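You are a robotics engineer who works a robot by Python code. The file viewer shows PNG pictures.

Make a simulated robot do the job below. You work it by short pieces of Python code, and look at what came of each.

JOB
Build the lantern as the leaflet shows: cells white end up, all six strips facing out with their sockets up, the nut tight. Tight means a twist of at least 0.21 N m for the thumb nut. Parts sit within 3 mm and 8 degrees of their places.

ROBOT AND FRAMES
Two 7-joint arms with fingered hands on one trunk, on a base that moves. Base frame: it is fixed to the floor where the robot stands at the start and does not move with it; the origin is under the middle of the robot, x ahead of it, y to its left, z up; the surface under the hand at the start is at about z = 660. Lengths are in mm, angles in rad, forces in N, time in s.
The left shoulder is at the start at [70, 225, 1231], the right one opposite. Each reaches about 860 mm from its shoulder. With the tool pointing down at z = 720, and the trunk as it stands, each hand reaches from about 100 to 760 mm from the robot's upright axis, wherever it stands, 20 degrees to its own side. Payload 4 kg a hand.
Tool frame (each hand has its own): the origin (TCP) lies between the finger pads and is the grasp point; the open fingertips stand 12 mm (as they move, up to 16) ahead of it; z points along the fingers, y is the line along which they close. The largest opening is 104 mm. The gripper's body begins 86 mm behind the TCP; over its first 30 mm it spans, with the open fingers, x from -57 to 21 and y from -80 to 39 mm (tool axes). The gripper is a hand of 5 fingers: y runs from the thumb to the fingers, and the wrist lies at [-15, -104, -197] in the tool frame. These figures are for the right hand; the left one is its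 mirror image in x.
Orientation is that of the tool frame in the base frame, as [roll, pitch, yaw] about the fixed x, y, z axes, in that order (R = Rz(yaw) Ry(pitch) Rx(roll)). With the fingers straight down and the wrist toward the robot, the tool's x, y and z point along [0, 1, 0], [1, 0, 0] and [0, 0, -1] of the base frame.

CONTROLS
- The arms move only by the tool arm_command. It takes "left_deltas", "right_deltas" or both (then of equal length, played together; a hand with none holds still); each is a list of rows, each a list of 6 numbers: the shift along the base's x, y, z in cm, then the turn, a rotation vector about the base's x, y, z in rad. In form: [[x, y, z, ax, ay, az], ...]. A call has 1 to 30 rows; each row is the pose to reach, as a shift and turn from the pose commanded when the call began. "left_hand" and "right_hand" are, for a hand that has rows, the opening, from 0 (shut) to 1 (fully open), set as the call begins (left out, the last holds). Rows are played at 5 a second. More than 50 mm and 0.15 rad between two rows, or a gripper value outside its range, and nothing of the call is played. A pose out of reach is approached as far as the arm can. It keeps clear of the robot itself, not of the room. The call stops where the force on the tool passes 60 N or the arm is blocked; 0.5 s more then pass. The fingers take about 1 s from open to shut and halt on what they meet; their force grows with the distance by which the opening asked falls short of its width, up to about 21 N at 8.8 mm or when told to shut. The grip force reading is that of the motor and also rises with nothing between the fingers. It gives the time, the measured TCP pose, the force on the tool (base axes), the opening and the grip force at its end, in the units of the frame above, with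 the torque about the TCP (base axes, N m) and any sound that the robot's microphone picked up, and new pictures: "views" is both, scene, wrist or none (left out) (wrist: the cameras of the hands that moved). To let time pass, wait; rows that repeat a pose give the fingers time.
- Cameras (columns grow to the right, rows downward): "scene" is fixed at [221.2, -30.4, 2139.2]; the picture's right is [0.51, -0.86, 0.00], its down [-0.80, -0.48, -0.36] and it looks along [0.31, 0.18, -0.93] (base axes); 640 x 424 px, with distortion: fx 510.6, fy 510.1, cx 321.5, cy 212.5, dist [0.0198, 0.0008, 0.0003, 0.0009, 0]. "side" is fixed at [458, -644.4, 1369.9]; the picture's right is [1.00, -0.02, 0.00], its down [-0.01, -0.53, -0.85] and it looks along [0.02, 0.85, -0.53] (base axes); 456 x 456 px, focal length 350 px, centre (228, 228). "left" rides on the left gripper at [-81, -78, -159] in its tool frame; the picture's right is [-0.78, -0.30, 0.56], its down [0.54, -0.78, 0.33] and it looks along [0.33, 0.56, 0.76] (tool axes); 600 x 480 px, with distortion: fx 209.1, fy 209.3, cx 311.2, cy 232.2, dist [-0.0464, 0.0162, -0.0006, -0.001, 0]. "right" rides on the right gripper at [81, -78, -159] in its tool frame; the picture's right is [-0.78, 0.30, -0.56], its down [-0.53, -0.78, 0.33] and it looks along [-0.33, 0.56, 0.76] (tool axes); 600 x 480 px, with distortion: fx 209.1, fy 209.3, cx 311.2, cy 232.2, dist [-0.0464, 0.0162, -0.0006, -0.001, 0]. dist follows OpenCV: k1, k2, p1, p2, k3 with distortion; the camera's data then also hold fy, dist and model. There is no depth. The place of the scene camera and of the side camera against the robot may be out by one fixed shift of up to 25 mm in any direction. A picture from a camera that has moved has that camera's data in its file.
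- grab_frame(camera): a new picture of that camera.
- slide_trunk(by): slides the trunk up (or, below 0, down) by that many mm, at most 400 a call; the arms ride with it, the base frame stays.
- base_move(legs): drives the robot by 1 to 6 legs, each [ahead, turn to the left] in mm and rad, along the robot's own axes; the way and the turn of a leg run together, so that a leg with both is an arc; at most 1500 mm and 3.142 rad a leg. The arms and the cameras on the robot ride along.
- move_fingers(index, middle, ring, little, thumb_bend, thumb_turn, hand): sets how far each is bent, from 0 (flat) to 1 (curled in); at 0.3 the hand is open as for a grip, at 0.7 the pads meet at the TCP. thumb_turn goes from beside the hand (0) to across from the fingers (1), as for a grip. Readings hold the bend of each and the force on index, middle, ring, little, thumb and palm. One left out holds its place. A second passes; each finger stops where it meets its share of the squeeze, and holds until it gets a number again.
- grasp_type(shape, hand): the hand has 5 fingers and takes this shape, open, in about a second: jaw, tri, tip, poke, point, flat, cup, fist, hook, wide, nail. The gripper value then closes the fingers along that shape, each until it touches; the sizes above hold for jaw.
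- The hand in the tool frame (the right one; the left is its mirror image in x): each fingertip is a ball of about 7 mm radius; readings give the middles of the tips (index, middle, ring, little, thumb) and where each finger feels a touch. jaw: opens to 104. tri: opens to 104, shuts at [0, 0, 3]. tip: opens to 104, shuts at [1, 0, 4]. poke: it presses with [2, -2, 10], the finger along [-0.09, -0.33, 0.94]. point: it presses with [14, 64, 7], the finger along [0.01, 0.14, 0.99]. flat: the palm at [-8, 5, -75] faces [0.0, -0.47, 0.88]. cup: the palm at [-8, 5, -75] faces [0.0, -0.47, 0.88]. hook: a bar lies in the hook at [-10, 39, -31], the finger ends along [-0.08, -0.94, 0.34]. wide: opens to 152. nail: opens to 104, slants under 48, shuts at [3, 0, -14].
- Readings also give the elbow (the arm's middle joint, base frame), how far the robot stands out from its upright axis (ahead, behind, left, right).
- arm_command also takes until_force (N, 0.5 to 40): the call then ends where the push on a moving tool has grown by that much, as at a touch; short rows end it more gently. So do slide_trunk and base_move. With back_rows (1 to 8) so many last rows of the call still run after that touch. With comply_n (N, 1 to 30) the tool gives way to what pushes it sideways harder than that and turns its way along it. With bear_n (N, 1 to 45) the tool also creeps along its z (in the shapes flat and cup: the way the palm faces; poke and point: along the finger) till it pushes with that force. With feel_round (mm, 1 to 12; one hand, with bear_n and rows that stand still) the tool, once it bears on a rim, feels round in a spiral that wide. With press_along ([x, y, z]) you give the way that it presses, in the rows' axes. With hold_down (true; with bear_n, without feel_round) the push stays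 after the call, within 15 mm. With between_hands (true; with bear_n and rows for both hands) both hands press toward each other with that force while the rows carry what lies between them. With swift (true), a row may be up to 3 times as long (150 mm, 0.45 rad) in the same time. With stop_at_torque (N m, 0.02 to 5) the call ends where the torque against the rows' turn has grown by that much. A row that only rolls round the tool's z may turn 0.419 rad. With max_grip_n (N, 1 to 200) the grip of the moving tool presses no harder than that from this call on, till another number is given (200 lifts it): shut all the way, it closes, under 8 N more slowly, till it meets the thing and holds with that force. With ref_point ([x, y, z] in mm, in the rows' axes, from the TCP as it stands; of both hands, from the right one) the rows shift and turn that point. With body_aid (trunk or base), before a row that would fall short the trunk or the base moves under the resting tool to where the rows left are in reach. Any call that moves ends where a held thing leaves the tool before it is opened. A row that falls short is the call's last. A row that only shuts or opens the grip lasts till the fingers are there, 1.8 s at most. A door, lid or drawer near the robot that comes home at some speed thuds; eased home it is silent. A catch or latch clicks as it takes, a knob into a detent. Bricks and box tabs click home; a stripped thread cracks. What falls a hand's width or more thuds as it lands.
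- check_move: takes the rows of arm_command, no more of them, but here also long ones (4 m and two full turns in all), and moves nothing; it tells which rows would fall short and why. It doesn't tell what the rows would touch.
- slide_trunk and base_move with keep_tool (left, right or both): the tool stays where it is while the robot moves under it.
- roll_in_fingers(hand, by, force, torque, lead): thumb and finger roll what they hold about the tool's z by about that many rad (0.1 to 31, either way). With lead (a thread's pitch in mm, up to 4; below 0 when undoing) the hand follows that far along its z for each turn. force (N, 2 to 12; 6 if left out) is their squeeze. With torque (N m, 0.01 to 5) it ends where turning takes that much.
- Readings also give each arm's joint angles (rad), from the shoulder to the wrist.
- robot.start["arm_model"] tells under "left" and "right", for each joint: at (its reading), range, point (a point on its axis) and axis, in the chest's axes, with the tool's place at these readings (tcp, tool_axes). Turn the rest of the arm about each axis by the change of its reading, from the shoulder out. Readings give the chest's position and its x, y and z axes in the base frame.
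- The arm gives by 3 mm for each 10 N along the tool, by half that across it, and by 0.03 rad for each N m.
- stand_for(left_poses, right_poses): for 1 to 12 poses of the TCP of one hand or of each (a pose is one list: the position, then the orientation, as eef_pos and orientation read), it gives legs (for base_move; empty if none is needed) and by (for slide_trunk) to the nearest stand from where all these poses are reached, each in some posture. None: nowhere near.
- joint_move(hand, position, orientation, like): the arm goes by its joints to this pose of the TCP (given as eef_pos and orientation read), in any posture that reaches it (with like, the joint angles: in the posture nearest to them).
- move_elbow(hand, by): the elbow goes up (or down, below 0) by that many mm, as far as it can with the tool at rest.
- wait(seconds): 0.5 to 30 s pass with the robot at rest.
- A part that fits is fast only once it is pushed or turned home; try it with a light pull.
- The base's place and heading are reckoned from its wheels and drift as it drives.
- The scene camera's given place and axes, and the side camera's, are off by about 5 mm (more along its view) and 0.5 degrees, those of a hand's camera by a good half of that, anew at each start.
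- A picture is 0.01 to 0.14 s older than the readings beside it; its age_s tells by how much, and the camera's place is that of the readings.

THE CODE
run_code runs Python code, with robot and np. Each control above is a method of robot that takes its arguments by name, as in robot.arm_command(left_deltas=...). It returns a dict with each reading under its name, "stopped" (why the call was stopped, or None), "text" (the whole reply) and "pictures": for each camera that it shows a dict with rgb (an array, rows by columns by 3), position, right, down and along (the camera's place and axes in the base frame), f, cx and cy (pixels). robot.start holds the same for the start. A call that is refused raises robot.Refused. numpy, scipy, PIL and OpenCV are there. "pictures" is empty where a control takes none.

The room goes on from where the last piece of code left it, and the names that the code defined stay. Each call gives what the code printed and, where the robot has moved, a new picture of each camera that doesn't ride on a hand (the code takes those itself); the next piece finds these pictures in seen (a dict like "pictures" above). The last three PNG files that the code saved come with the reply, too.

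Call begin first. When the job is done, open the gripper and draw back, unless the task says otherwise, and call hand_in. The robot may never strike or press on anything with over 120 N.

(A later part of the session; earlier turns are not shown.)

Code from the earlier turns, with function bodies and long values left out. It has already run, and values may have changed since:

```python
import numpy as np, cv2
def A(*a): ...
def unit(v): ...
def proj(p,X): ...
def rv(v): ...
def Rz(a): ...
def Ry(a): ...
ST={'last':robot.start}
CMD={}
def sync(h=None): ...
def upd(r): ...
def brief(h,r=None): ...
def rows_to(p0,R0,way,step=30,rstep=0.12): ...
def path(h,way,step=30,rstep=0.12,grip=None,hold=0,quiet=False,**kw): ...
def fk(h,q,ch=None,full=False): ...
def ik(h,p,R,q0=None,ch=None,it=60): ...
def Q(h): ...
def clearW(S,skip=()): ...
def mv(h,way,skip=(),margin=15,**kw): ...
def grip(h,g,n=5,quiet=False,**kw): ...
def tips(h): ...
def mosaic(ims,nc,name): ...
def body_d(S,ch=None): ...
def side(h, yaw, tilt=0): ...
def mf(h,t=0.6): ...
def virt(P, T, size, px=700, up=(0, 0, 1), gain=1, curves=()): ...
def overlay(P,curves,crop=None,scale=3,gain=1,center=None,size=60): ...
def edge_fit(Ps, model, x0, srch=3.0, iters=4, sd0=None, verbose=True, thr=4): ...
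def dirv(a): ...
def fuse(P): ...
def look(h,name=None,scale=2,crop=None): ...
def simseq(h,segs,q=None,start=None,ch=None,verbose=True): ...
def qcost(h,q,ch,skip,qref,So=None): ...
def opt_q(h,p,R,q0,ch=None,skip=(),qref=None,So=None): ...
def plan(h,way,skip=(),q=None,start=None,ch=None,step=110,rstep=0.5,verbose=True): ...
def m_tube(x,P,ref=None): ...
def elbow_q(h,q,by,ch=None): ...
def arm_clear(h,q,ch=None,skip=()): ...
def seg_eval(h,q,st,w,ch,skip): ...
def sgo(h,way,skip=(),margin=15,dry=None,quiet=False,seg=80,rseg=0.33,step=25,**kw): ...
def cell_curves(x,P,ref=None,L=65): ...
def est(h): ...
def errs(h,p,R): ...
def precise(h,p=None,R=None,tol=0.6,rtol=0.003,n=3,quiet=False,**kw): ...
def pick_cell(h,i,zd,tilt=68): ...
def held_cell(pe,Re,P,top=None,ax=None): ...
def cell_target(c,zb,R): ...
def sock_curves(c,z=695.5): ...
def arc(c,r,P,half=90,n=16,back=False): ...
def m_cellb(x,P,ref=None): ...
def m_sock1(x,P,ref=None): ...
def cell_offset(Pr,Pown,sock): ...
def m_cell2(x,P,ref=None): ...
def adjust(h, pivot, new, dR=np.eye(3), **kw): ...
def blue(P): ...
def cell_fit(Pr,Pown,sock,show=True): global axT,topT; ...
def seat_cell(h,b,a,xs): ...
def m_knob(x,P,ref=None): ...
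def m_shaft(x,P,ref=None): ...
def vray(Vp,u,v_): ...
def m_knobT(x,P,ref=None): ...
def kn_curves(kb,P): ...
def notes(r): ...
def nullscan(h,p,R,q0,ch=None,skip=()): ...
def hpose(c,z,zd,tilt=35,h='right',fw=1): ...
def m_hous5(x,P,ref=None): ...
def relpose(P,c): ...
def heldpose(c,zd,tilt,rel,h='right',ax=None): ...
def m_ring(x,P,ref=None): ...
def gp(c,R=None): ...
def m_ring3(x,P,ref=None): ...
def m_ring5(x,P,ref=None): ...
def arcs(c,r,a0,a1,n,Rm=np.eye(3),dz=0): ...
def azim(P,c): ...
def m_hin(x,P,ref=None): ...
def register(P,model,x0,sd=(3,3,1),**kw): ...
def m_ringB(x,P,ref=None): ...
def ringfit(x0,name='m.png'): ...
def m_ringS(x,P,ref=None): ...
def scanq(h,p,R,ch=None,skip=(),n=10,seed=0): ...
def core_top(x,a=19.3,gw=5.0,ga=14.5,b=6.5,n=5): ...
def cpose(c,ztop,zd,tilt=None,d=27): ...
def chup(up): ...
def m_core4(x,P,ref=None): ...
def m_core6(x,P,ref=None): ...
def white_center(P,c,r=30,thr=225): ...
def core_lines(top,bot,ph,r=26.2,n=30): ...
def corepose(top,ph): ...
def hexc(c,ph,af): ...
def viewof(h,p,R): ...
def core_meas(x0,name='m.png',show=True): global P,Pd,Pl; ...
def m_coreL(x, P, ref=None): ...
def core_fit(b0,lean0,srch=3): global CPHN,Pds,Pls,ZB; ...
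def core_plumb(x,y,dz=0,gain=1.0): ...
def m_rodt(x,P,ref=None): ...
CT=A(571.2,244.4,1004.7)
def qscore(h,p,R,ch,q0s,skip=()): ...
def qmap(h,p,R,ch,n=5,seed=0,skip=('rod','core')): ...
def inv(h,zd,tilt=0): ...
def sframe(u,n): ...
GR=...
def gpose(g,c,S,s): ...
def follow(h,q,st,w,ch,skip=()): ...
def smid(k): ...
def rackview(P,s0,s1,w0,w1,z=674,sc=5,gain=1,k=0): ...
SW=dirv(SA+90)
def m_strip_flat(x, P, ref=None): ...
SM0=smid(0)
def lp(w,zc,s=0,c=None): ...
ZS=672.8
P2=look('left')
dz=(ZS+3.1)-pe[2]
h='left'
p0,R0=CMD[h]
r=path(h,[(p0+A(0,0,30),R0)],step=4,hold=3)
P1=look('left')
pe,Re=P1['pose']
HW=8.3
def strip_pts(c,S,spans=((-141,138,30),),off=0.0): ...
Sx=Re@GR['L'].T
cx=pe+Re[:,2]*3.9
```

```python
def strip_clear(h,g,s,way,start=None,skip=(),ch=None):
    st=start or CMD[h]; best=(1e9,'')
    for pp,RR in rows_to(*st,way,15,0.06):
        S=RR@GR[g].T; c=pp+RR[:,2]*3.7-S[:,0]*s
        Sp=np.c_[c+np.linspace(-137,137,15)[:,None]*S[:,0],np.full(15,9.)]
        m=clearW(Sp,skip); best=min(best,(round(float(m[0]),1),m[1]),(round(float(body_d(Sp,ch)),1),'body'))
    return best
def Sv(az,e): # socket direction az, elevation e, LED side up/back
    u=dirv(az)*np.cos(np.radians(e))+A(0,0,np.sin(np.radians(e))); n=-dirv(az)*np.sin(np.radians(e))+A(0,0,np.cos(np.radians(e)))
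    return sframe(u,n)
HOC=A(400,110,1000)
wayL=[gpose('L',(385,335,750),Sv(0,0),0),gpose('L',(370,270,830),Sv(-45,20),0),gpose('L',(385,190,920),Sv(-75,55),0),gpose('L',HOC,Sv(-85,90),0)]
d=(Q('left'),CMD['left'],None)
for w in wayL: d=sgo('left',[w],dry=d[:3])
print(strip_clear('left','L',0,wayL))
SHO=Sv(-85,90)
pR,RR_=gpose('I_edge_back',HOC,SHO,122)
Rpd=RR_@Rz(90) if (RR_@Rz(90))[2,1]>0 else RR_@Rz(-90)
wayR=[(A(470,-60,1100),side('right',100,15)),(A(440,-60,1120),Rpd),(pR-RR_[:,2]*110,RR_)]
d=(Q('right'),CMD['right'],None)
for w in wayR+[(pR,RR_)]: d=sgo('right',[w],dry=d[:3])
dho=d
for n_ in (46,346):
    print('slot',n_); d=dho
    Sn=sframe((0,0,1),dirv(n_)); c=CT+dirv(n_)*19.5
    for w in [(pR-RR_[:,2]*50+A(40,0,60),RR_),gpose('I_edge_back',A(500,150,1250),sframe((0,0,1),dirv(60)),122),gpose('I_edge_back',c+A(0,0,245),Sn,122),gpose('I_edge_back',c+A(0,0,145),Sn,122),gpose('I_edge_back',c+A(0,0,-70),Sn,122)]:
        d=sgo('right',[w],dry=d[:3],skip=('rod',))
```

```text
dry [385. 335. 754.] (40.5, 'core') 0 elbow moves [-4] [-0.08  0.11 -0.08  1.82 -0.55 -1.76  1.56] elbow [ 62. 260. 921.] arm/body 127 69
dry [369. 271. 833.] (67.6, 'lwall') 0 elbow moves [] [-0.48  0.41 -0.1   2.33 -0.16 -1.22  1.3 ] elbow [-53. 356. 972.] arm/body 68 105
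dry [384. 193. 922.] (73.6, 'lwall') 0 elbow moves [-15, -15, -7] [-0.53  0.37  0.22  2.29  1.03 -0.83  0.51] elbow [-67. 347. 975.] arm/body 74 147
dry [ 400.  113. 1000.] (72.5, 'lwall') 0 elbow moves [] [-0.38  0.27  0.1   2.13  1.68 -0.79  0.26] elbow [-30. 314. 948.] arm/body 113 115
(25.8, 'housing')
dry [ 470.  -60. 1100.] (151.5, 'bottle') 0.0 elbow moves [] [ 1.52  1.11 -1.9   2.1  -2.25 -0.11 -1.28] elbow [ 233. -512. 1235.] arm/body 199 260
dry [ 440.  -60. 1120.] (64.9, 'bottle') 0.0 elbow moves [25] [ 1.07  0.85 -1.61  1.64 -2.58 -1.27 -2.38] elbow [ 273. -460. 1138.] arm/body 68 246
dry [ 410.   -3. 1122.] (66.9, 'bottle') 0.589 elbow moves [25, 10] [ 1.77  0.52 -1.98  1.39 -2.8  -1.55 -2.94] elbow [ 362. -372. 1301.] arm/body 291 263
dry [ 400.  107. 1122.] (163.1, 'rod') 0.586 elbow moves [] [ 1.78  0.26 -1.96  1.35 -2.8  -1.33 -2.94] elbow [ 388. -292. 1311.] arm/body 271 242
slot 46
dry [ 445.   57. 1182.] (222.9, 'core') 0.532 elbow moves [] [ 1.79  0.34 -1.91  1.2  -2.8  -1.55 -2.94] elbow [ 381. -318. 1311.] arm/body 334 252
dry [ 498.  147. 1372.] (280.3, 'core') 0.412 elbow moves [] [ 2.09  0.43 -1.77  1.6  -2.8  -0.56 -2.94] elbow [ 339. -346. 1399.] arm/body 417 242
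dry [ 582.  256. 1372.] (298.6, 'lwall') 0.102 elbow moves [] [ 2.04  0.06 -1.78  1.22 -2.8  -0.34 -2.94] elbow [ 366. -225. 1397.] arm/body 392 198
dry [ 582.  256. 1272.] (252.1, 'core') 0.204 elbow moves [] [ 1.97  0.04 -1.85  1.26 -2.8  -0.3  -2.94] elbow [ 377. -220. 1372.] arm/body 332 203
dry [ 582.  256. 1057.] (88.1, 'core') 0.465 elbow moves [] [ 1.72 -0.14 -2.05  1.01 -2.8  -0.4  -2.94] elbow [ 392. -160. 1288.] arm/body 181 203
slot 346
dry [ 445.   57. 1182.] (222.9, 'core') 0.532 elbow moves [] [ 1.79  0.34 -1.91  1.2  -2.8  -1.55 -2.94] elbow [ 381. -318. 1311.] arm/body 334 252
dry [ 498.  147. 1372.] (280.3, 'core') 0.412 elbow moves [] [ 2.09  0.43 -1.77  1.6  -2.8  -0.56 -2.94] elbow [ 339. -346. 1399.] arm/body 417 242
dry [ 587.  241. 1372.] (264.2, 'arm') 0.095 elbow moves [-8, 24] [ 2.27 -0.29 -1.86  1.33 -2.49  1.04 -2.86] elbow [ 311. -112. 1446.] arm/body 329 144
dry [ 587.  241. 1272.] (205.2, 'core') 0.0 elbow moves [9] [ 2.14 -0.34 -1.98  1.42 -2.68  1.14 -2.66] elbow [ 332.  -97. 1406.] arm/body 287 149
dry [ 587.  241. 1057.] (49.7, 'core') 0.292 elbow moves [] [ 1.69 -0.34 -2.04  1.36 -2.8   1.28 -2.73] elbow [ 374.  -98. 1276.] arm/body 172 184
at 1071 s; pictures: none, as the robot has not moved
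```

```python
h='right'
qT,e=ik(h,pR-RR_[:,2]*110,RR_,A(1.5,0.4,-1.6,1.5,-0.3,0.8,0.0)); print(qT.round(2),e,Q(h).round(2))
qH,e=ik(h,pR,RR_,qT); print(qH.round(2),e)
def jway(h,qs,n=4):
    out=[]
    for a,b in zip(qs[:-1],qs[1:]):
        for t in np.linspace(0,1,n+1)[1:]: out.append(tuple(fk(h,a*(1-t)+b*t)[:2]))
    return out
q0=Q(h); q1=q0.copy(); q1[5]=0.75; q1[3]=1.7; q1[1]=0.8; q1[0]=1.45
qm=0.5*(q1+qT); qm[5]=0.9
wayR=jway(h,[q0,q1,qm,qT],3)
for w in wayR: print(w[0].round(),end=' ')
print()
d=(Q(h),CMD[h],None)
for w in wayR+[(pR,RR_)]: d=sgo(h,[w],dry=d[:3])
dho=d
for n_ in (46,346):
    print('slot',n_); d=dho
    Sn=sframe((0,0,1),dirv(n_)); c=CT+dirv(n_)*19.5
    for w in [(pR-RR_[:,2]*50+A(40,0,60),RR_),gpose('I_edge_back',A(500,150,1170),sframe((0,0,1),dirv(60)),122),gpose('I_edge_back',c+A(0,0,155),Sn,122),gpose('I_edge_back',c+A(0,0,-70),Sn,122)]:
        d=sgo('right',[w],dry=d[:3],skip=('rod',))
```

```text
[ 1.32  0.69 -1.55  1.59 -0.17  1.39 -0.14] 0.00010889543879923552 [ 1.26  0.9  -1.72  1.94 -2.39  0.14 -1.4 ]
[ 1.32  0.44 -1.56  1.54 -0.18  1.19 -0.11] 0.0008493326807627914
[555. -55. 984.] [605. -96. 979.] [ 647. -144.  986.] [ 614. -115.  971.] [578. -82. 970.] [545. -48. 984.] [ 492.  -25. 1005.] [ 444.   -7. 1052.] [ 410.   -3. 1122.] 
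dry [555. -55. 984.] (138.6, 'bottle') 0 elbow moves [] [ 1.33  0.87 -1.73  1.86 -2.39  0.34 -1.39] elbow [ 291. -464. 1192.] arm/body 161 275
dry [605. -96. 979.] (135.8, 'box') 0 elbow moves [] [ 1.4   0.83 -1.74  1.78 -2.39  0.54 -1.38] elbow [ 303. -456. 1206.] arm/body 178 288
dry [ 647. -144.  986.] (108.0, 'box') 0 elbow moves [] [ 1.47  0.8  -1.75  1.7  -2.39  0.74 -1.38] elbow [ 313. -447. 1222.] arm/body 200 298
dry [ 614. -115.  971.] (101.7, 'box') 0.001 elbow moves [] [ 1.42  0.78 -1.69  1.68 -2.02  0.81 -1.19] elbow [ 315. -444. 1211.] arm/body 200 297
dry [578. -82. 970.] (94.2, 'bottle') 0 elbow moves [] [ 1.37  0.77 -1.61  1.66 -1.67  0.88 -0.98] elbow [ 316. -440. 1198.] arm/body 199 295
dry [545. -48. 984.] (97.8, 'bottle') 0 elbow moves [] [ 1.31  0.75 -1.54  1.65 -1.34  0.95 -0.75] elbow [ 317. -435. 1185.] arm/body 199 292
dry [ 492.  -25. 1005.] (131.6, 'bottle') 0 elbow moves [] [ 1.28  0.73 -1.49  1.63 -0.99  1.12 -0.52] elbow [ 319. -430. 1176.] arm/body 197 290
dry [ 444.   -7. 1052.] (138.8, 'bottle') 0 elbow moves [] [ 1.24  0.71 -1.44  1.61 -0.63  1.27 -0.28] elbow [ 320. -425. 1167.] arm/body 194 250
dry [ 410.   -3. 1122.] (139.2, 'bottle') 0 elbow moves [] [ 1.21  0.69 -1.4   1.59 -0.27  1.41 -0.05] elbow [ 322. -419. 1158.] arm/body 191 217
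dry [ 400.  107. 1122.] (158.7, 'bottle') 0 elbow moves [] [ 1.22  0.43 -1.43  1.54 -0.31  1.22 -0.02] elbow [ 360. -346. 1148.] arm/body 194 208
slot 46
dry [ 445.   57. 1182.] (196.3, 'core') 0 elbow moves [] [ 1.33  0.5  -1.36  1.44 -0.23  1.39  0.06] elbow [ 362. -365. 1182.] arm/body 233 252
dry [ 498.  147. 1292.] (238.8, 'dev') 0 elbow moves [] [ 1.57  0.48 -1.4   1.71 -0.3   0.48  0.37] elbow [ 372. -359. 1254.] arm/body 301 265
dry [ 582.  256. 1282.] (213.0, 'core') 0 elbow moves [] [ 1.62  0.12 -1.5   1.35 -0.35  0.23  0.39] elbow [ 400. -243. 1269.] arm/body 295 232
dry [ 582.  256. 1057.] (39.0, 'core') 0 elbow moves [] [ 1.05  0.05 -1.33  1.19 -0.51  0.37 -0.06] elbow [ 359. -223. 1088.] arm/body 145 186
slot 346
dry [ 445.   57. 1182.] (196.3, 'core') 0 elbow moves [] [ 1.33  0.5  -1.36  1.44 -0.23  1.39  0.06] elbow [ 362. -365. 1182.] arm/body 233 252
dry [ 498.  147. 1292.] (238.8, 'dev') 0 elbow moves [] [ 1.57  0.48 -1.4   1.71 -0.3   0.48  0.37] elbow [ 372. -359. 1254.] arm/body 301 265
dry [ 587.  241. 1282.] (213.4, 'core') 0.0 elbow moves [] [ 2.1  -0.32 -1.92  1.42  0.45 -1.15  0.41] elbow [ 339. -105. 1399.] arm/body 295 155
dry [ 587.  241. 1057.] (6.8, 'arm') 0 elbow moves [-45] [ 1.42 -0.34 -2.01  1.27 -0.16 -1.27  0.44] elbow [ 370.  -97. 1197.] arm/body 146 180
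at 1071 s; pictures: none, as the robot has not moved
```

```python
sgo('left',wayL,step=20)
print(tips('left')[[0,1,4]],ST['last'].get('left_touch'))
grip('right',0.42,n=1,quiet=True)
sgo('right',wayR)
P=look('right','right.png',2); Pl=look('left','left.png',2)
```

```text
L t=1084 p [399.9, 113.7, 1000.8] F [0.4, 0.2, -0.7] T [0.01, 0.01, 0.02] gap 11.2 grip 6.2 ff [2.5, 2.7, 0.1, 0.0, 5.3, 0.1]  
  q [-0.382  0.298  0.08   2.126  1.71  -0.764  0.241] elbow [-28.7, 323.0, 948.9] out [579.0, 270.0, 385.0, 541.0] chest z 1249.9 clear (np.float64(104.20044025997649), 'lwall')
[[ -9.3  13.7   3.9]
 [  9.3  12.9   3.6]
 [  0.3 -13.7   3.4]] [[-9.1, 7.8, 4.0], [9.3, 6.8, 3.3], None, None, [0.4, -9.2, 2.9]]
R t=1102 p [410.1, -2.8, 1121.5] F [0.4, -0.2, 0.5] T [0.01, -0.03, -0.05] gap 43.4 grip 0.1 ff [0.1, 0.0, 0.0, 0.0, 0.0, 0.0]  
  q [ 1.203  0.682 -1.386  1.593 -0.278  1.414 -0.047] elbow [320.0, -418.7, 1155.6] out [585.0, 270.0, 386.0, 491.0] chest z 1248.6 clear (np.float64(147.3303261634845), 'bottle')
at 1102 s; pictures: scene, side, right.png, left.png
```

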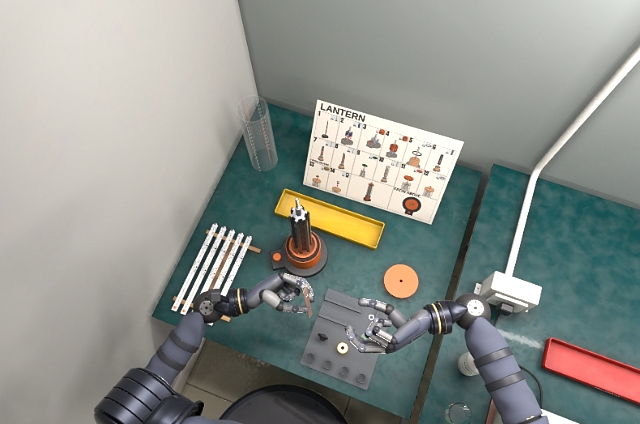

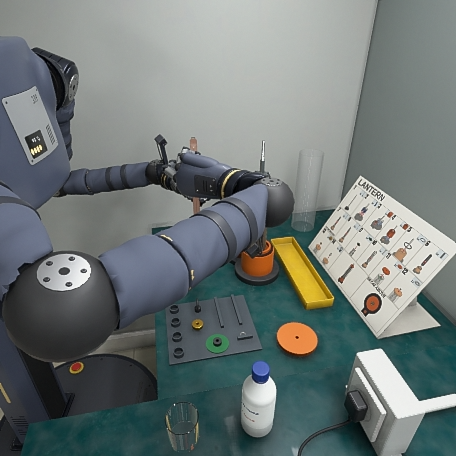

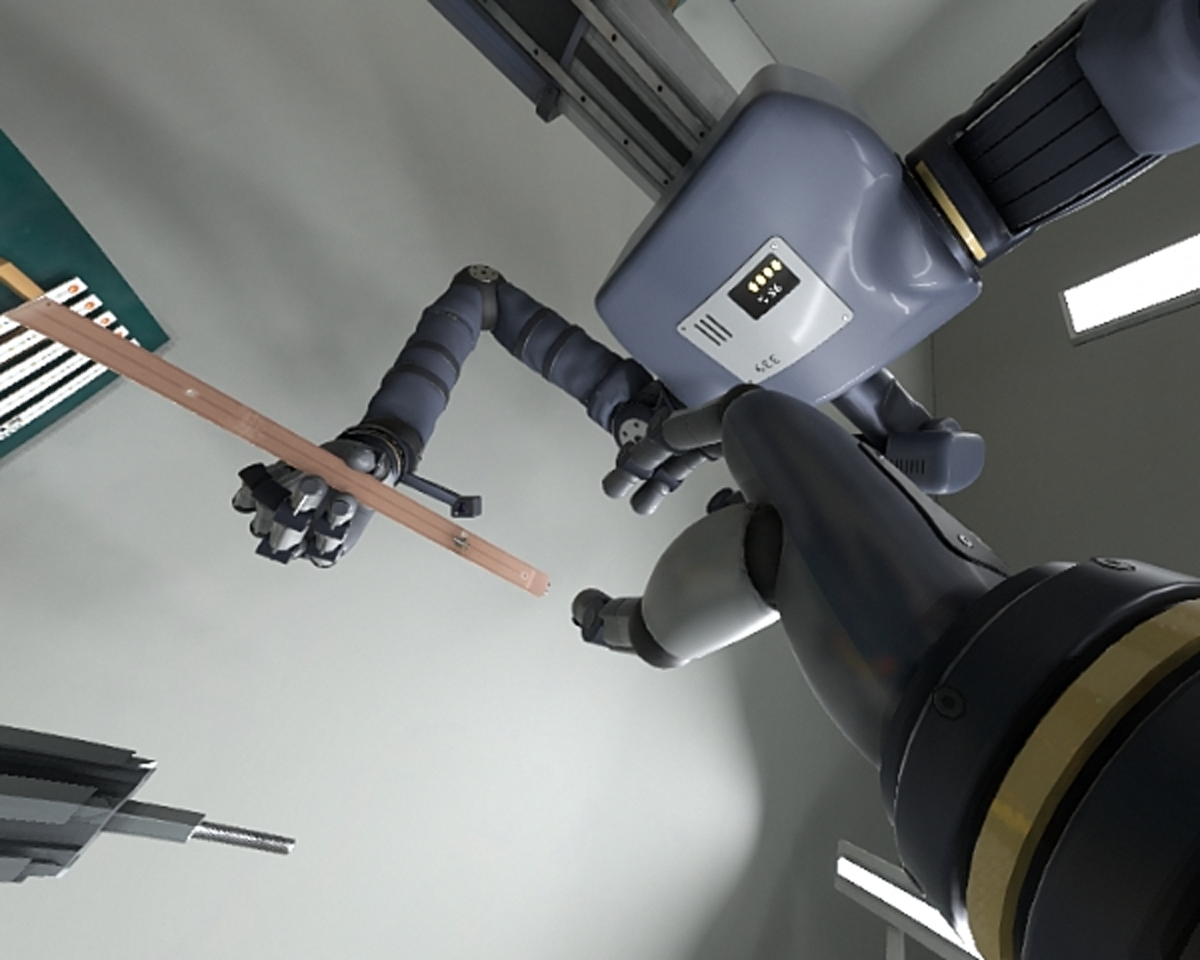

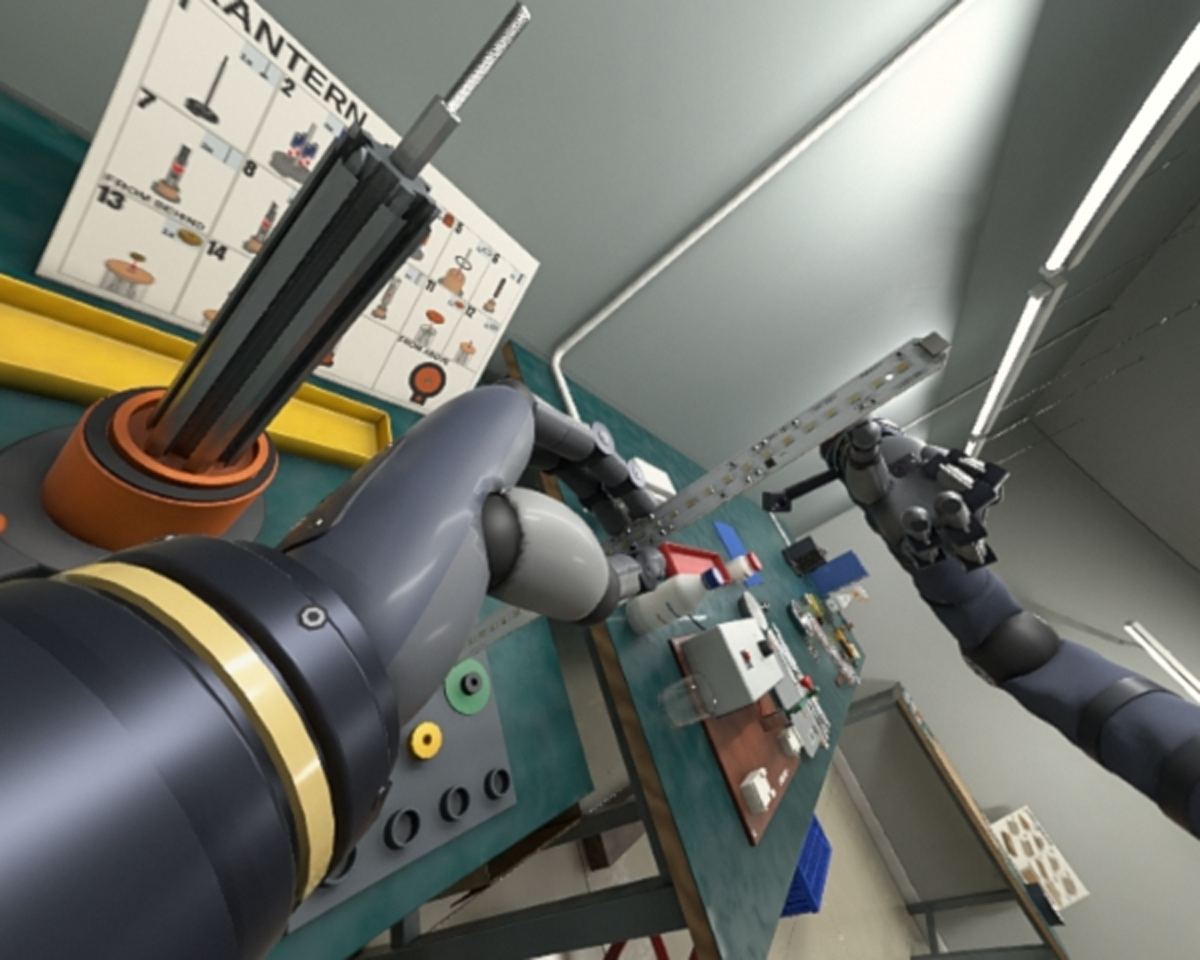

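```python
def sp(x,c0,S0_):
    S=S0_@rv(np.radians(A(x[3:6]))); return c0+S0_@A(x[:3]),S
def strip_curves(c,S,P,spans,ends=True):
    v=P['position']-c; sn=np.sign(v@S[:,2]); sw=np.sign(v@S[:,1]); out=[]
    for sg in (1,-1):
        off=0.8*(-sn if sg==sw else sn)     # silhouette edge
        for a,b,n in spans: out.append(c+np.linspace(a,b,n)[:,None]*S[:,0]+sg*HW*S[:,1]+off*S[:,2])
    if ends: out.append(c-141.7*S[:,0]+np.linspace(-6,6,6)[:,None]*S[:,1])
    return out
def strip_fit(Ps,c0,S0_,spans,sd0=(1.5,1,1,4,2,2),srch=3,x0=None,verbose=True):
    def mod(x,P,ref=None):
        c,S=sp(x,c0,S0_); return strip_curves(c,S,P,spans[P['h']])
    x=edge_fit([dict(p,nomask=1) for p in Ps],mod,np.zeros(6) if x0 is None else x0,sd0=sd0,srch=srch,verbose=verbose,iters=5)
    return sp(x,c0,S0_)
def strip_in(h,g,s,z=3.7):
    pe,Re=est(h); S=Re@GR[g].T; return pe+Re[:,2]*z-S[:,0]*s,S
Pa=P
p0,R0=CMD['right']; sgo('right',[(p0+A(-75,15,-10),R0)])
Pb=look('right'); Pl=look('left')
c0,S0_=strip_in('left','L',0); S0_=S0_@Rz(1.0)
SPH={'left':((22,136,26),),'right':((-135,-30,16),(25,136,26))}
c1,S1=strip_fit([Pa,Pb,Pl],c0,S0_,SPH,srch=4)
print(c1,S1[:,0],S1[:,2])
mosaic([virt(p,c1+A(0,0,40),(90,260),340,curves=strip_curves(c1,S1,p,SPH[p['h']]))['rgb'] for p in (Pa,Pb,Pl)],3,'m.png')
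```

```text
R t=1103 p [335.3, 12.0, 1113.0] F [-0.4, 0.3, 0.6] T [0.02, -0.04, 0.03] gap 43.4 grip 0.0 ff [0.0, 0.1, 0.1, 0.0, 0.1, 0.0]  
  q [ 1.14   0.773 -1.417  1.885 -0.319  1.206 -0.058] elbow [297.2, -440.9, 1148.5] out [510.0, 270.0, 385.0, 510.0] chest z 1250.2 clear (np.float64(164.8281423157929), 'bottle')
fit [  4.25  -0.34  -1.78 -12.14  -1.55  -0.72] n 208 med px 0.25
[ 400.081  108.746 1004.729] [0.    0.032 0.999] [ 0.127  0.991 -0.032]
at 1103 s; pictures: scene, side, m.png
```

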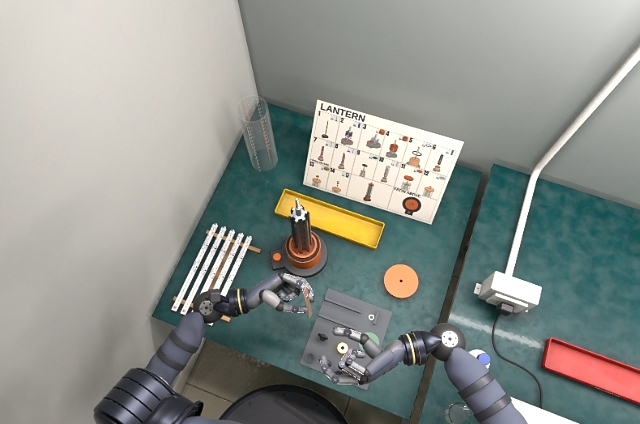

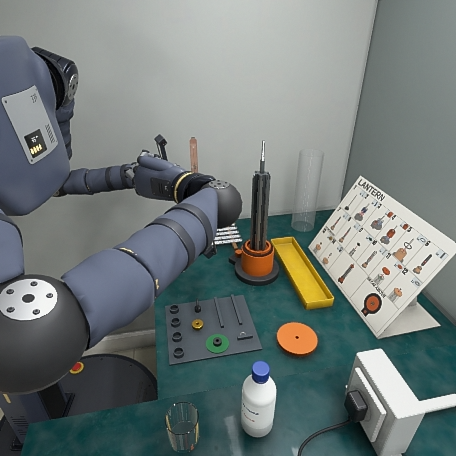

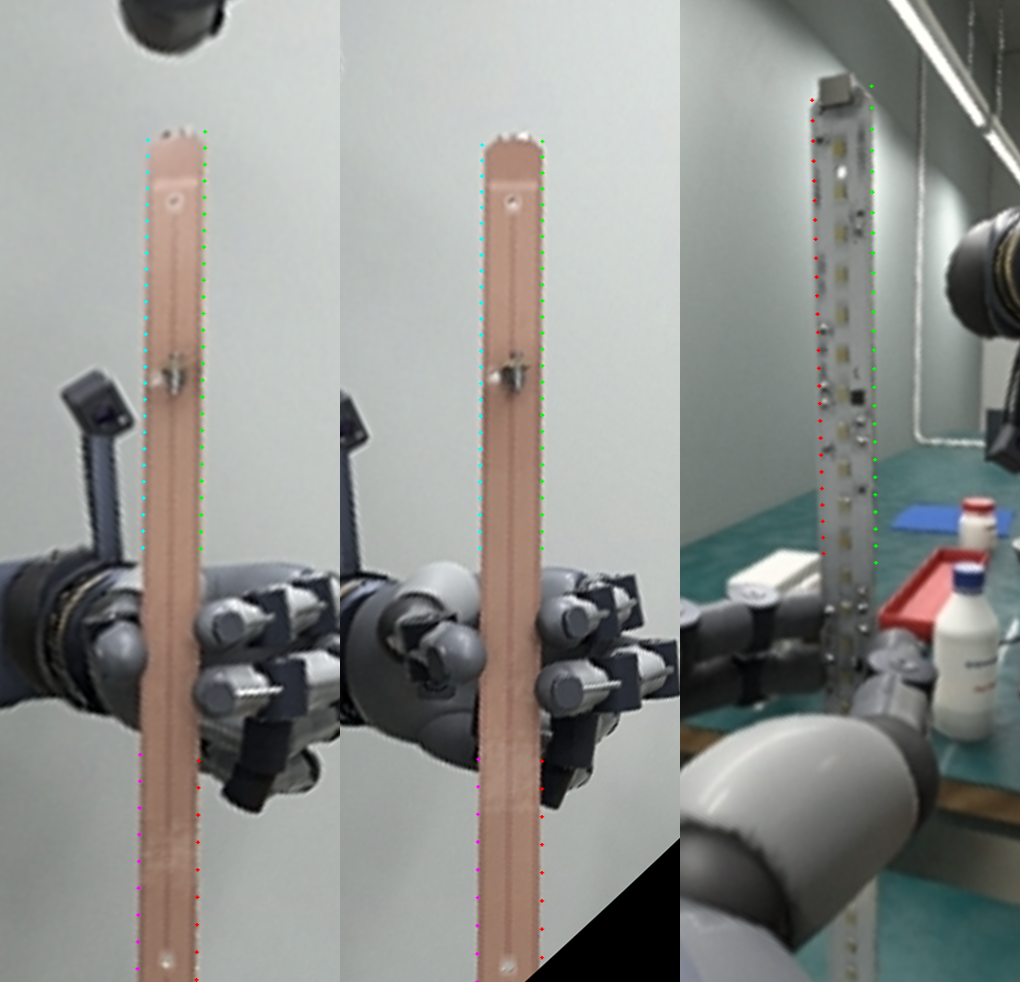

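```python
def strip_curves(c,S,P,spans,ends='tb',dw=0):
    v=P['position']-c; sn=np.sign(v@S[:,2]); sw=np.sign(v@S[:,1]); out=[]
    for sg in (1,-1):
        off=0.8*(-sn if sg==sw else sn)
        for a,b,n in spans: out.append(c+np.linspace(a,b,n)[:,None]*S[:,0]+sg*(HW+dw)*S[:,1]+off*S[:,2])
    if 'b' in ends: out.append(c-(141.7+dw)*S[:,0]+np.linspace(-6,6,8)[:,None]*S[:,1])
    if 't' in ends and sn<0:
        for sg in (1,-1): out.append(c+np.linspace(138,140.5,4)[:,None]*S[:,0]+sg*np.linspace(HW-0.6+dw,HW-3.1+dw,4)[:,None]*S[:,1])
    return out
def strip_fit(Ps,c0,S0_,spans,sd0=(1.5,0.8,0.8,1.0,2,2),srch=3,verbose=True,ends='tb'):
    Ps=[dict(p,nomask=1,k=i) for i,p in enumerate(Ps)]
    def mod(x,P,ref=None):
        c,S=sp(x,c0,S0_); return strip_curves(c,S,P,spans[P['h']],ends,x[6+P['k']])
    x=edge_fit(Ps,mod,np.zeros(6+len(Ps)),sd0=tuple(sd0)+(1.5,)*len(Ps),srch=srch,verbose=verbose,iters=5)
    return sp(x,c0,S0_)
c0,S0_=strip_in('left','L',0)
c1,S1=strip_fit([Pa,Pb,Pl],c0,S0_,SPH,srch=4,sd0=(0.5,0.3,0.3,0.2,2,2))
print(c0,c1,S1[:,0],S1[:,2], 'top',c1+122*S1[:,0])
Ps=look('scene')
mosaic([virt(p,c1+A(0,0,110),(60,90),340,curves=strip_curves(c1,S1,p,SPH['right']))['rgb'] for p in (Pa,Pb,Pl,Ps)],4,'m.png')
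```

```text
fit [ 0.18 -0.27 -2.1  -0.   -1.41  0.57 -0.61 -0.36 -0.62] n 228 med px 0.19
[ 400.222  110.529 1000.468] [ 400.13   108.419 1000.65 ] [0.003 0.028 1.   ] [-0.084  0.996 -0.028] top [ 400.437  111.891 1122.6  ]
at 1103 s; pictures: m.png
```

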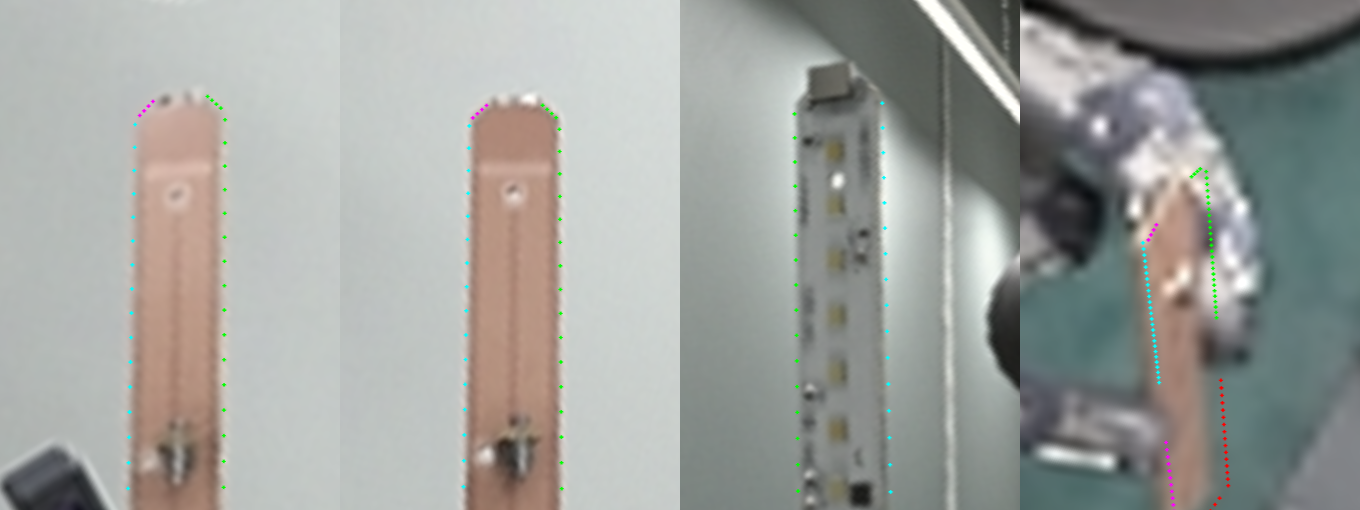

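```python
HW=8.0
h='right'
c2=c1+A(0,1.0,0); SR=124
w=gpose('I_edge_back',c2,S1,SR); w=(w[0]-w[1][:,2]*0.2+w[1][:,1]*0.5,w[1])
grip(h,0.3,n=1,quiet=True,max_grip_n=3)
sgo(h,[(w[0]-w[1][:,2]*45,w[1])],quiet=True)
precise(h,w[0]-w[1][:,2]*20,w[1])
Pc=look('right')
precise(h,*w)
P=look('right'); Pl=look('left'); Ps=look('scene')
pe,Re=P['pose']; T=tips(h)@Re.T+pe
cs=[np.vstack(strip_curves(c2,S1,P,SPH['right'])),T[0],T[1],T[4]]
mosaic([virt(p,c2+A(0,0,120),(80,80),460,curves=cs)['rgb'] for p in (P,Pl,Ps)],3,'m.png')
print([((T[k]-c2)@S1).round(1) for k in (0,1,4)])
```

```text
precise right 2 [ 401.9   89.3 1125.3] err [-0.39 -0.43 -0.23] [0.11 0.12 0.24]
precise right 2 [ 400.3  109.2 1124.7] err [ 0.24 -0.18  0.66] [-0.38 -0.15  0.32]
[array([115.5, -23.5,  -0.5]), array([132.7, -23. ,   0. ]), array([124.6,  23.5,  -0.4])]
at 1112 s; pictures: scene, side, m.png
```

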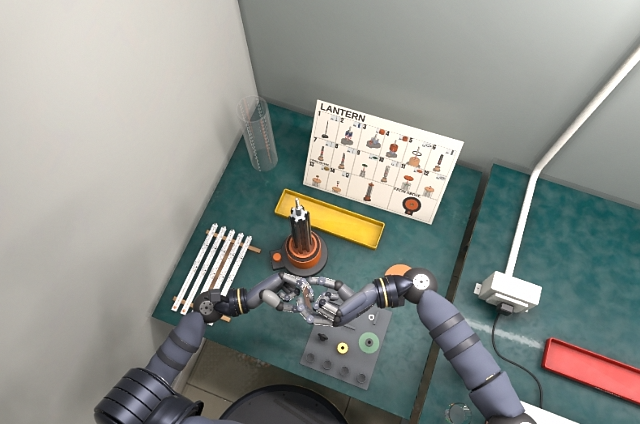

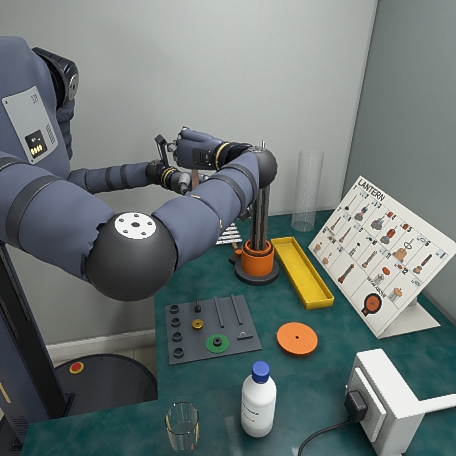

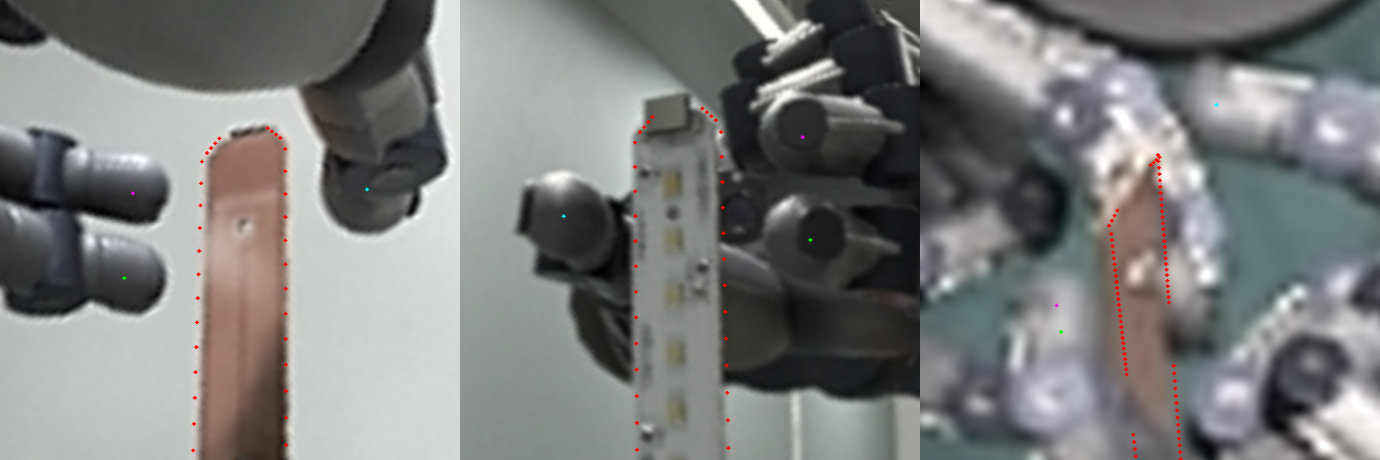

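```python
h='right'
r=grip(h,0.0,n=8,max_grip_n=3); print(tips(h)[[0,1,4]],r.get('right_touch'))
print(tips('left')[[0,1,4]],r.get('left_touch')); brief('left')
for i in range(3):
    r=upd(robot.wait(seconds=0.5)); print(r.get('right_touch'))
P=look('right'); Pl=look('left')
mosaic([virt(p,c2+A(0,0,120),(80,80),460,curves=cs[:1])['rgb'] for p in (P,Pl)],2,'m.png')
```

```text
R t=1114 p [399.9, 108.9, 1125.2] F [1.1, -0.6, 0.1] T [0.0, -0.01, -0.01] gap 8.2 grip 2.8 ff [0.0, 0.1, 0.1, 0.0, 0.1, 0.0] STOP: stopped in row 5 (right hand): the held thing left the tool; the commanded pose is now the measured one 
[[  8.7   7.8   4.3]
 [ -9.2   9.5   3.8]
 [  1.6 -10.4   2.3]] None
[[ -7.4  12.6   2.5]
 [  8.4  12.6   4.3]
 [  1.2 -14.9   3.4]] [[-7.8, 6.9, 3.1], [9.8, 6.9, 3.7], None, None, [1.0, -9.9, 2.8]]
L t=1114 p [400.3, 114.8, 999.8] F [-0.8, -0.3, -0.4] T [0.05, 0.0, -0.03] gap 12.1 grip 5.8 ff [2.8, 2.5, 0.1, 0.0, 5.3, 0.0] STOP: stopped in row 5 (right hand): the held thing left the tool; the commanded pose is now the measured one 
None
None
None
at 1117 s; pictures: scene, side, m.png
```

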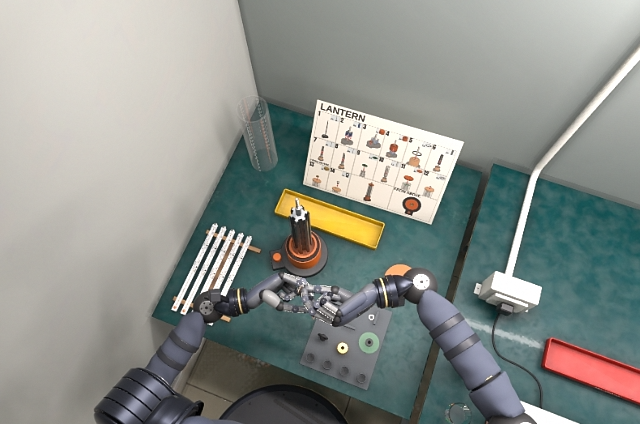

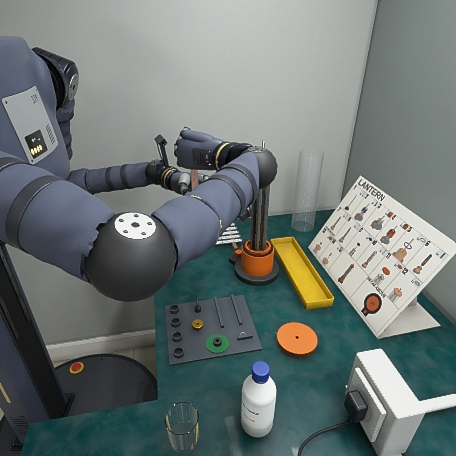

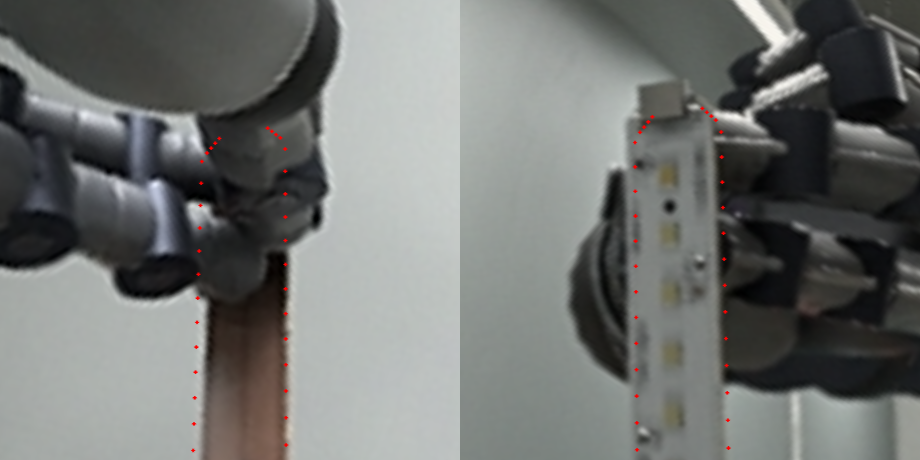

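```python
h='right'
sync(h); p0,R0=CMD[h]
path(h,[(p0-R0[:,2]*15,R0)],quiet=True)
grip(h,0.3,n=2,quiet=True)
sgo(h,[(p0-R0[:,2]*60,R0)],quiet=True)
Pa=look('right')
Rv=Rz(-42)@R0
wv=(A(325,45,1100),Rv)
print(sgo(h,[(A(360,30,1110),Rz(-20)@R0),wv],dry=(Q(h),CMD[h],None))[3])
sgo(h,[(A(360,30,1110),Rz(-20)@R0),wv])
Pb=look('right'); Pl=look('left'); Ps=look('scene')
print(azim(Pa,c2),azim(Pb,c2),azim(Pl,c2))
c0,S0_=strip_in('left','L',0)
S0t=S0_@Ry(-5.0)
cs=lambda p,c,S: [np.vstack(strip_curves(c,S,p,SPH['right']))]
mosaic([virt(p,c0+A(0,0,40),(90,260),340,curves=cs(p,c0,S0t))['rgb'] for p in (Pa,Pb,Pl,Ps)],4,'m.png')
```

```text
dry [ 325.   45. 1100.] (111.6, 'arm') 0.0 elbow moves [] [ 1.02  0.95 -1.54  2.43 -0.51  0.08  0.  ] elbow [ 248. -482. 1141.] arm/body 195 116
(111.6, 'arm')
R t=1126 p [326.1, 44.1, 1100.6] F [-0.3, 0.5, 0.1] T [0.02, 0.0, 0.02] gap 32.6 grip 0.1 ff [0.0, 0.0, 0.0, 0.1, 0.1, 0.1]  
  q [ 1.023  0.951 -1.539  2.435 -0.524  0.084  0.023] elbow [248.6, -481.1, 1143.0] out [449.0, 270.0, 385.0, 546.0] chest z 1248.7 clear (np.float64(195.2177874066022), 'dev')
-65.88957974507679 -114.75310427337396 120.85455941029349
at 1126 s; pictures: scene, side, m.png
```

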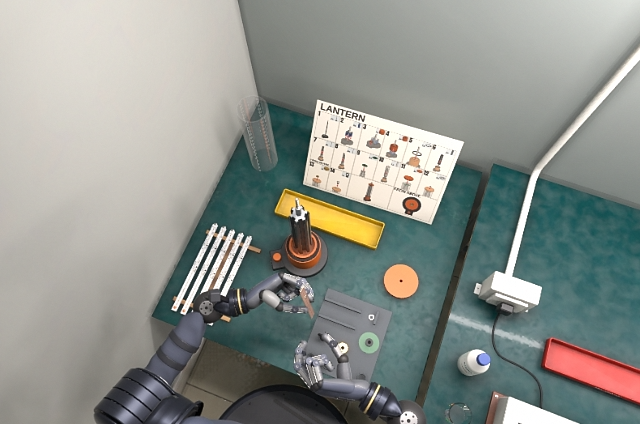

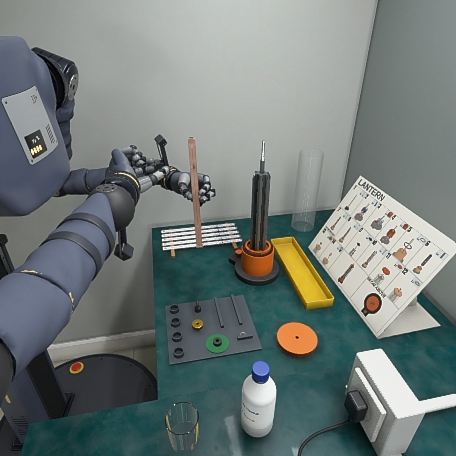

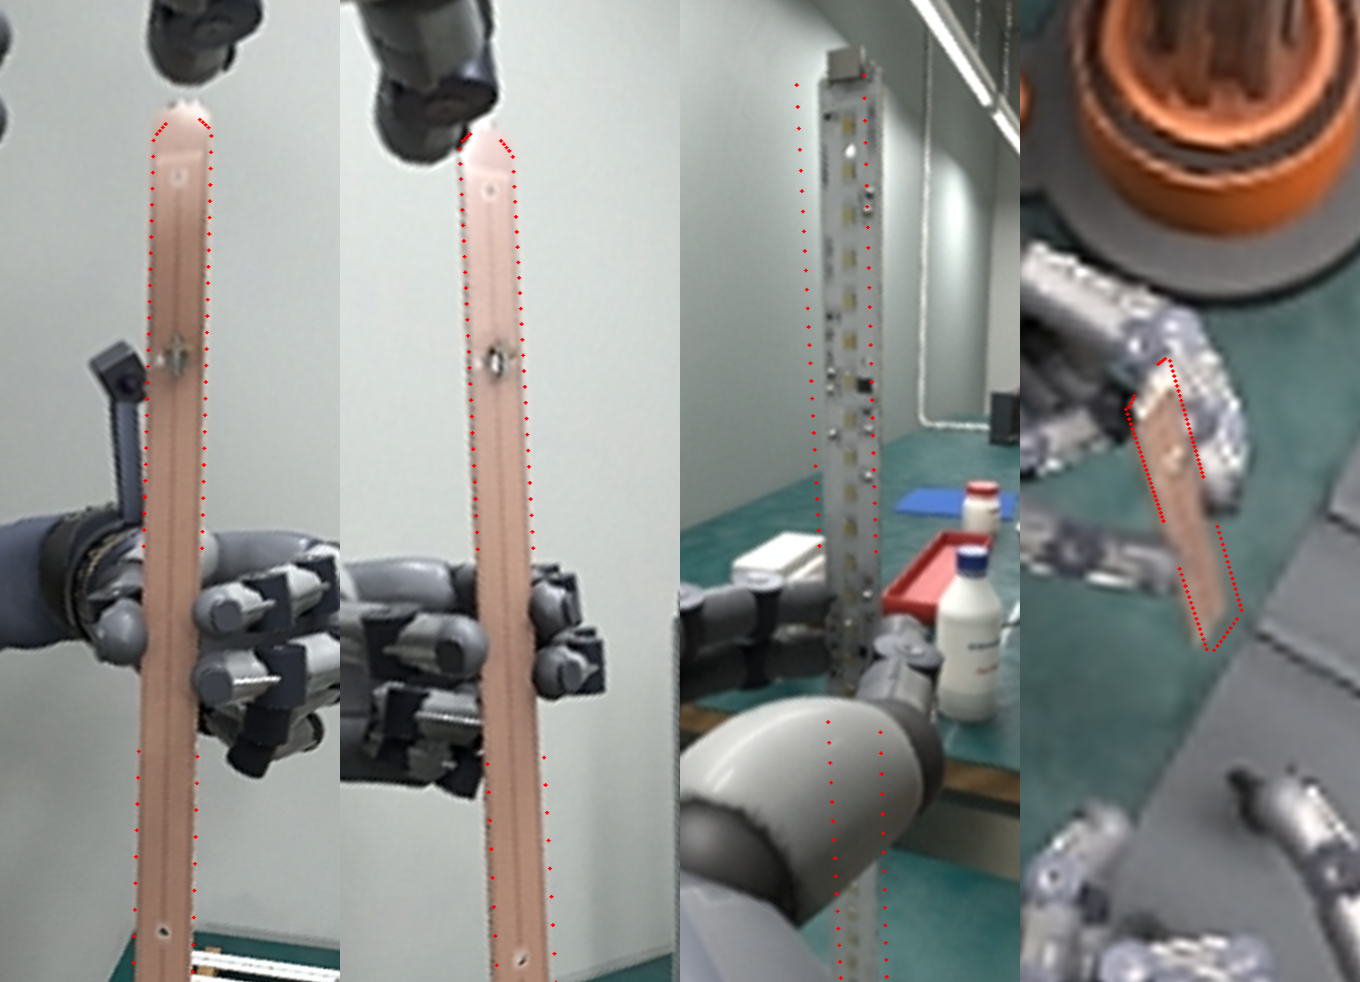

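```python
Pb2=look('right'); Pl2=look('left'); Pd=look('side'); Ps=look('scene')
brief('left'); print(tips('left')[[0,1,4]], upd(robot.wait(seconds=0.5)).get('left_touch'))
def mid_off(P,c,S,ss,half=22):
    # offset (mm, to the picture's right) of the strip's middle line at stations ss
    out=[]
    for s in ss:
        T=c+S[:,0]*s; z=unit(T-P['position']); x=unit(np.cross(z,S[:,0])); 
        t=np.arange(-half,half,0.2); pts=T+t[:,None]*x
        pr=np.mean([cv2.remap(P['rgb'].astype(np.float32),*[a.astype(np.float32)[None] for a in proj(P,pts+S[:,0]*d).T],cv2.INTER_CUBIC)[0] for d in (-3,-1.5,0,1.5,3)],0)
        g=np.linalg.norm(pr[5:]-pr[:-5],axis=1); tt=(t[5:]+t[:-5])/2
        wv=HW*abs(x@S[:,1])+0.8*abs(x@S[:,2]); k=int(round(2*wv/0.2))
        sc_=np.sqrt(g[:-k]*g[k:]); j=sc_.argmax(); out.append(round(float(tt[j]+k*0.1),1))
    return out
ss=(-120,-80,-40,40,80,110,130)
for nm,p in (('Pa',Pa),('Pb',Pb),('Pb2',Pb2),('Pl',Pl),('Pl2',Pl2),('side',Pd),('scene',Ps)): print(nm,round(azim(p,c0)),mid_off(p,c0,S0t,ss,half=18))
mosaic([virt(p,c0,(100,310),320,curves=cs(p,c0,S0t))['rgb'] for p in (Pb2,Pl2,Pd,Ps)],4,'m.png')
```

```text
L t=1126 p [400.1, 114.8, 999.9] F [0.4, 0.1, -0.6] T [0.02, 0.02, -0.02] gap 13.7 grip 6.4 ff [3.0, 2.4, 0.0, 0.1, 5.4, 0.0]  
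[[ -8.5  12.    3.5]
 [  8.3  12.1   3.6]
 [ -0.1 -15.1   2.7]] [[-7.9, 6.2, 3.1], [9.3, 7.8, 4.0], None, None, [0.4, -9.1, 2.5]]
Pa -66 [-9.3, 0.3, -0.1, -0.5, -0.5, -0.5, -0.5]
Pb -115 [-1.7, -1.7, -1.5, -0.9, -0.7, -0.7, 0.5]
Pb2 -115 [-1.7, -1.7, -1.5, -0.9, -0.7, -0.7, 0.5]
Pl 121 [-2.8, 8.6, 9.8, 1.4, 3.4, 4.0, 4.4]
Pl2 121 [-2.6, -2.2, 9.8, 1.4, 3.4, 4.0, 4.4]
side -86 [-0.3, -0.1, -1.3, -2.5, -2.7, -3.1, -3.9]
scene -139 [7.5, -3.1, -1.9, 0.3, 7.5, -8.9, -8.9]
at 1127 s; pictures: scene, side, m.png
```

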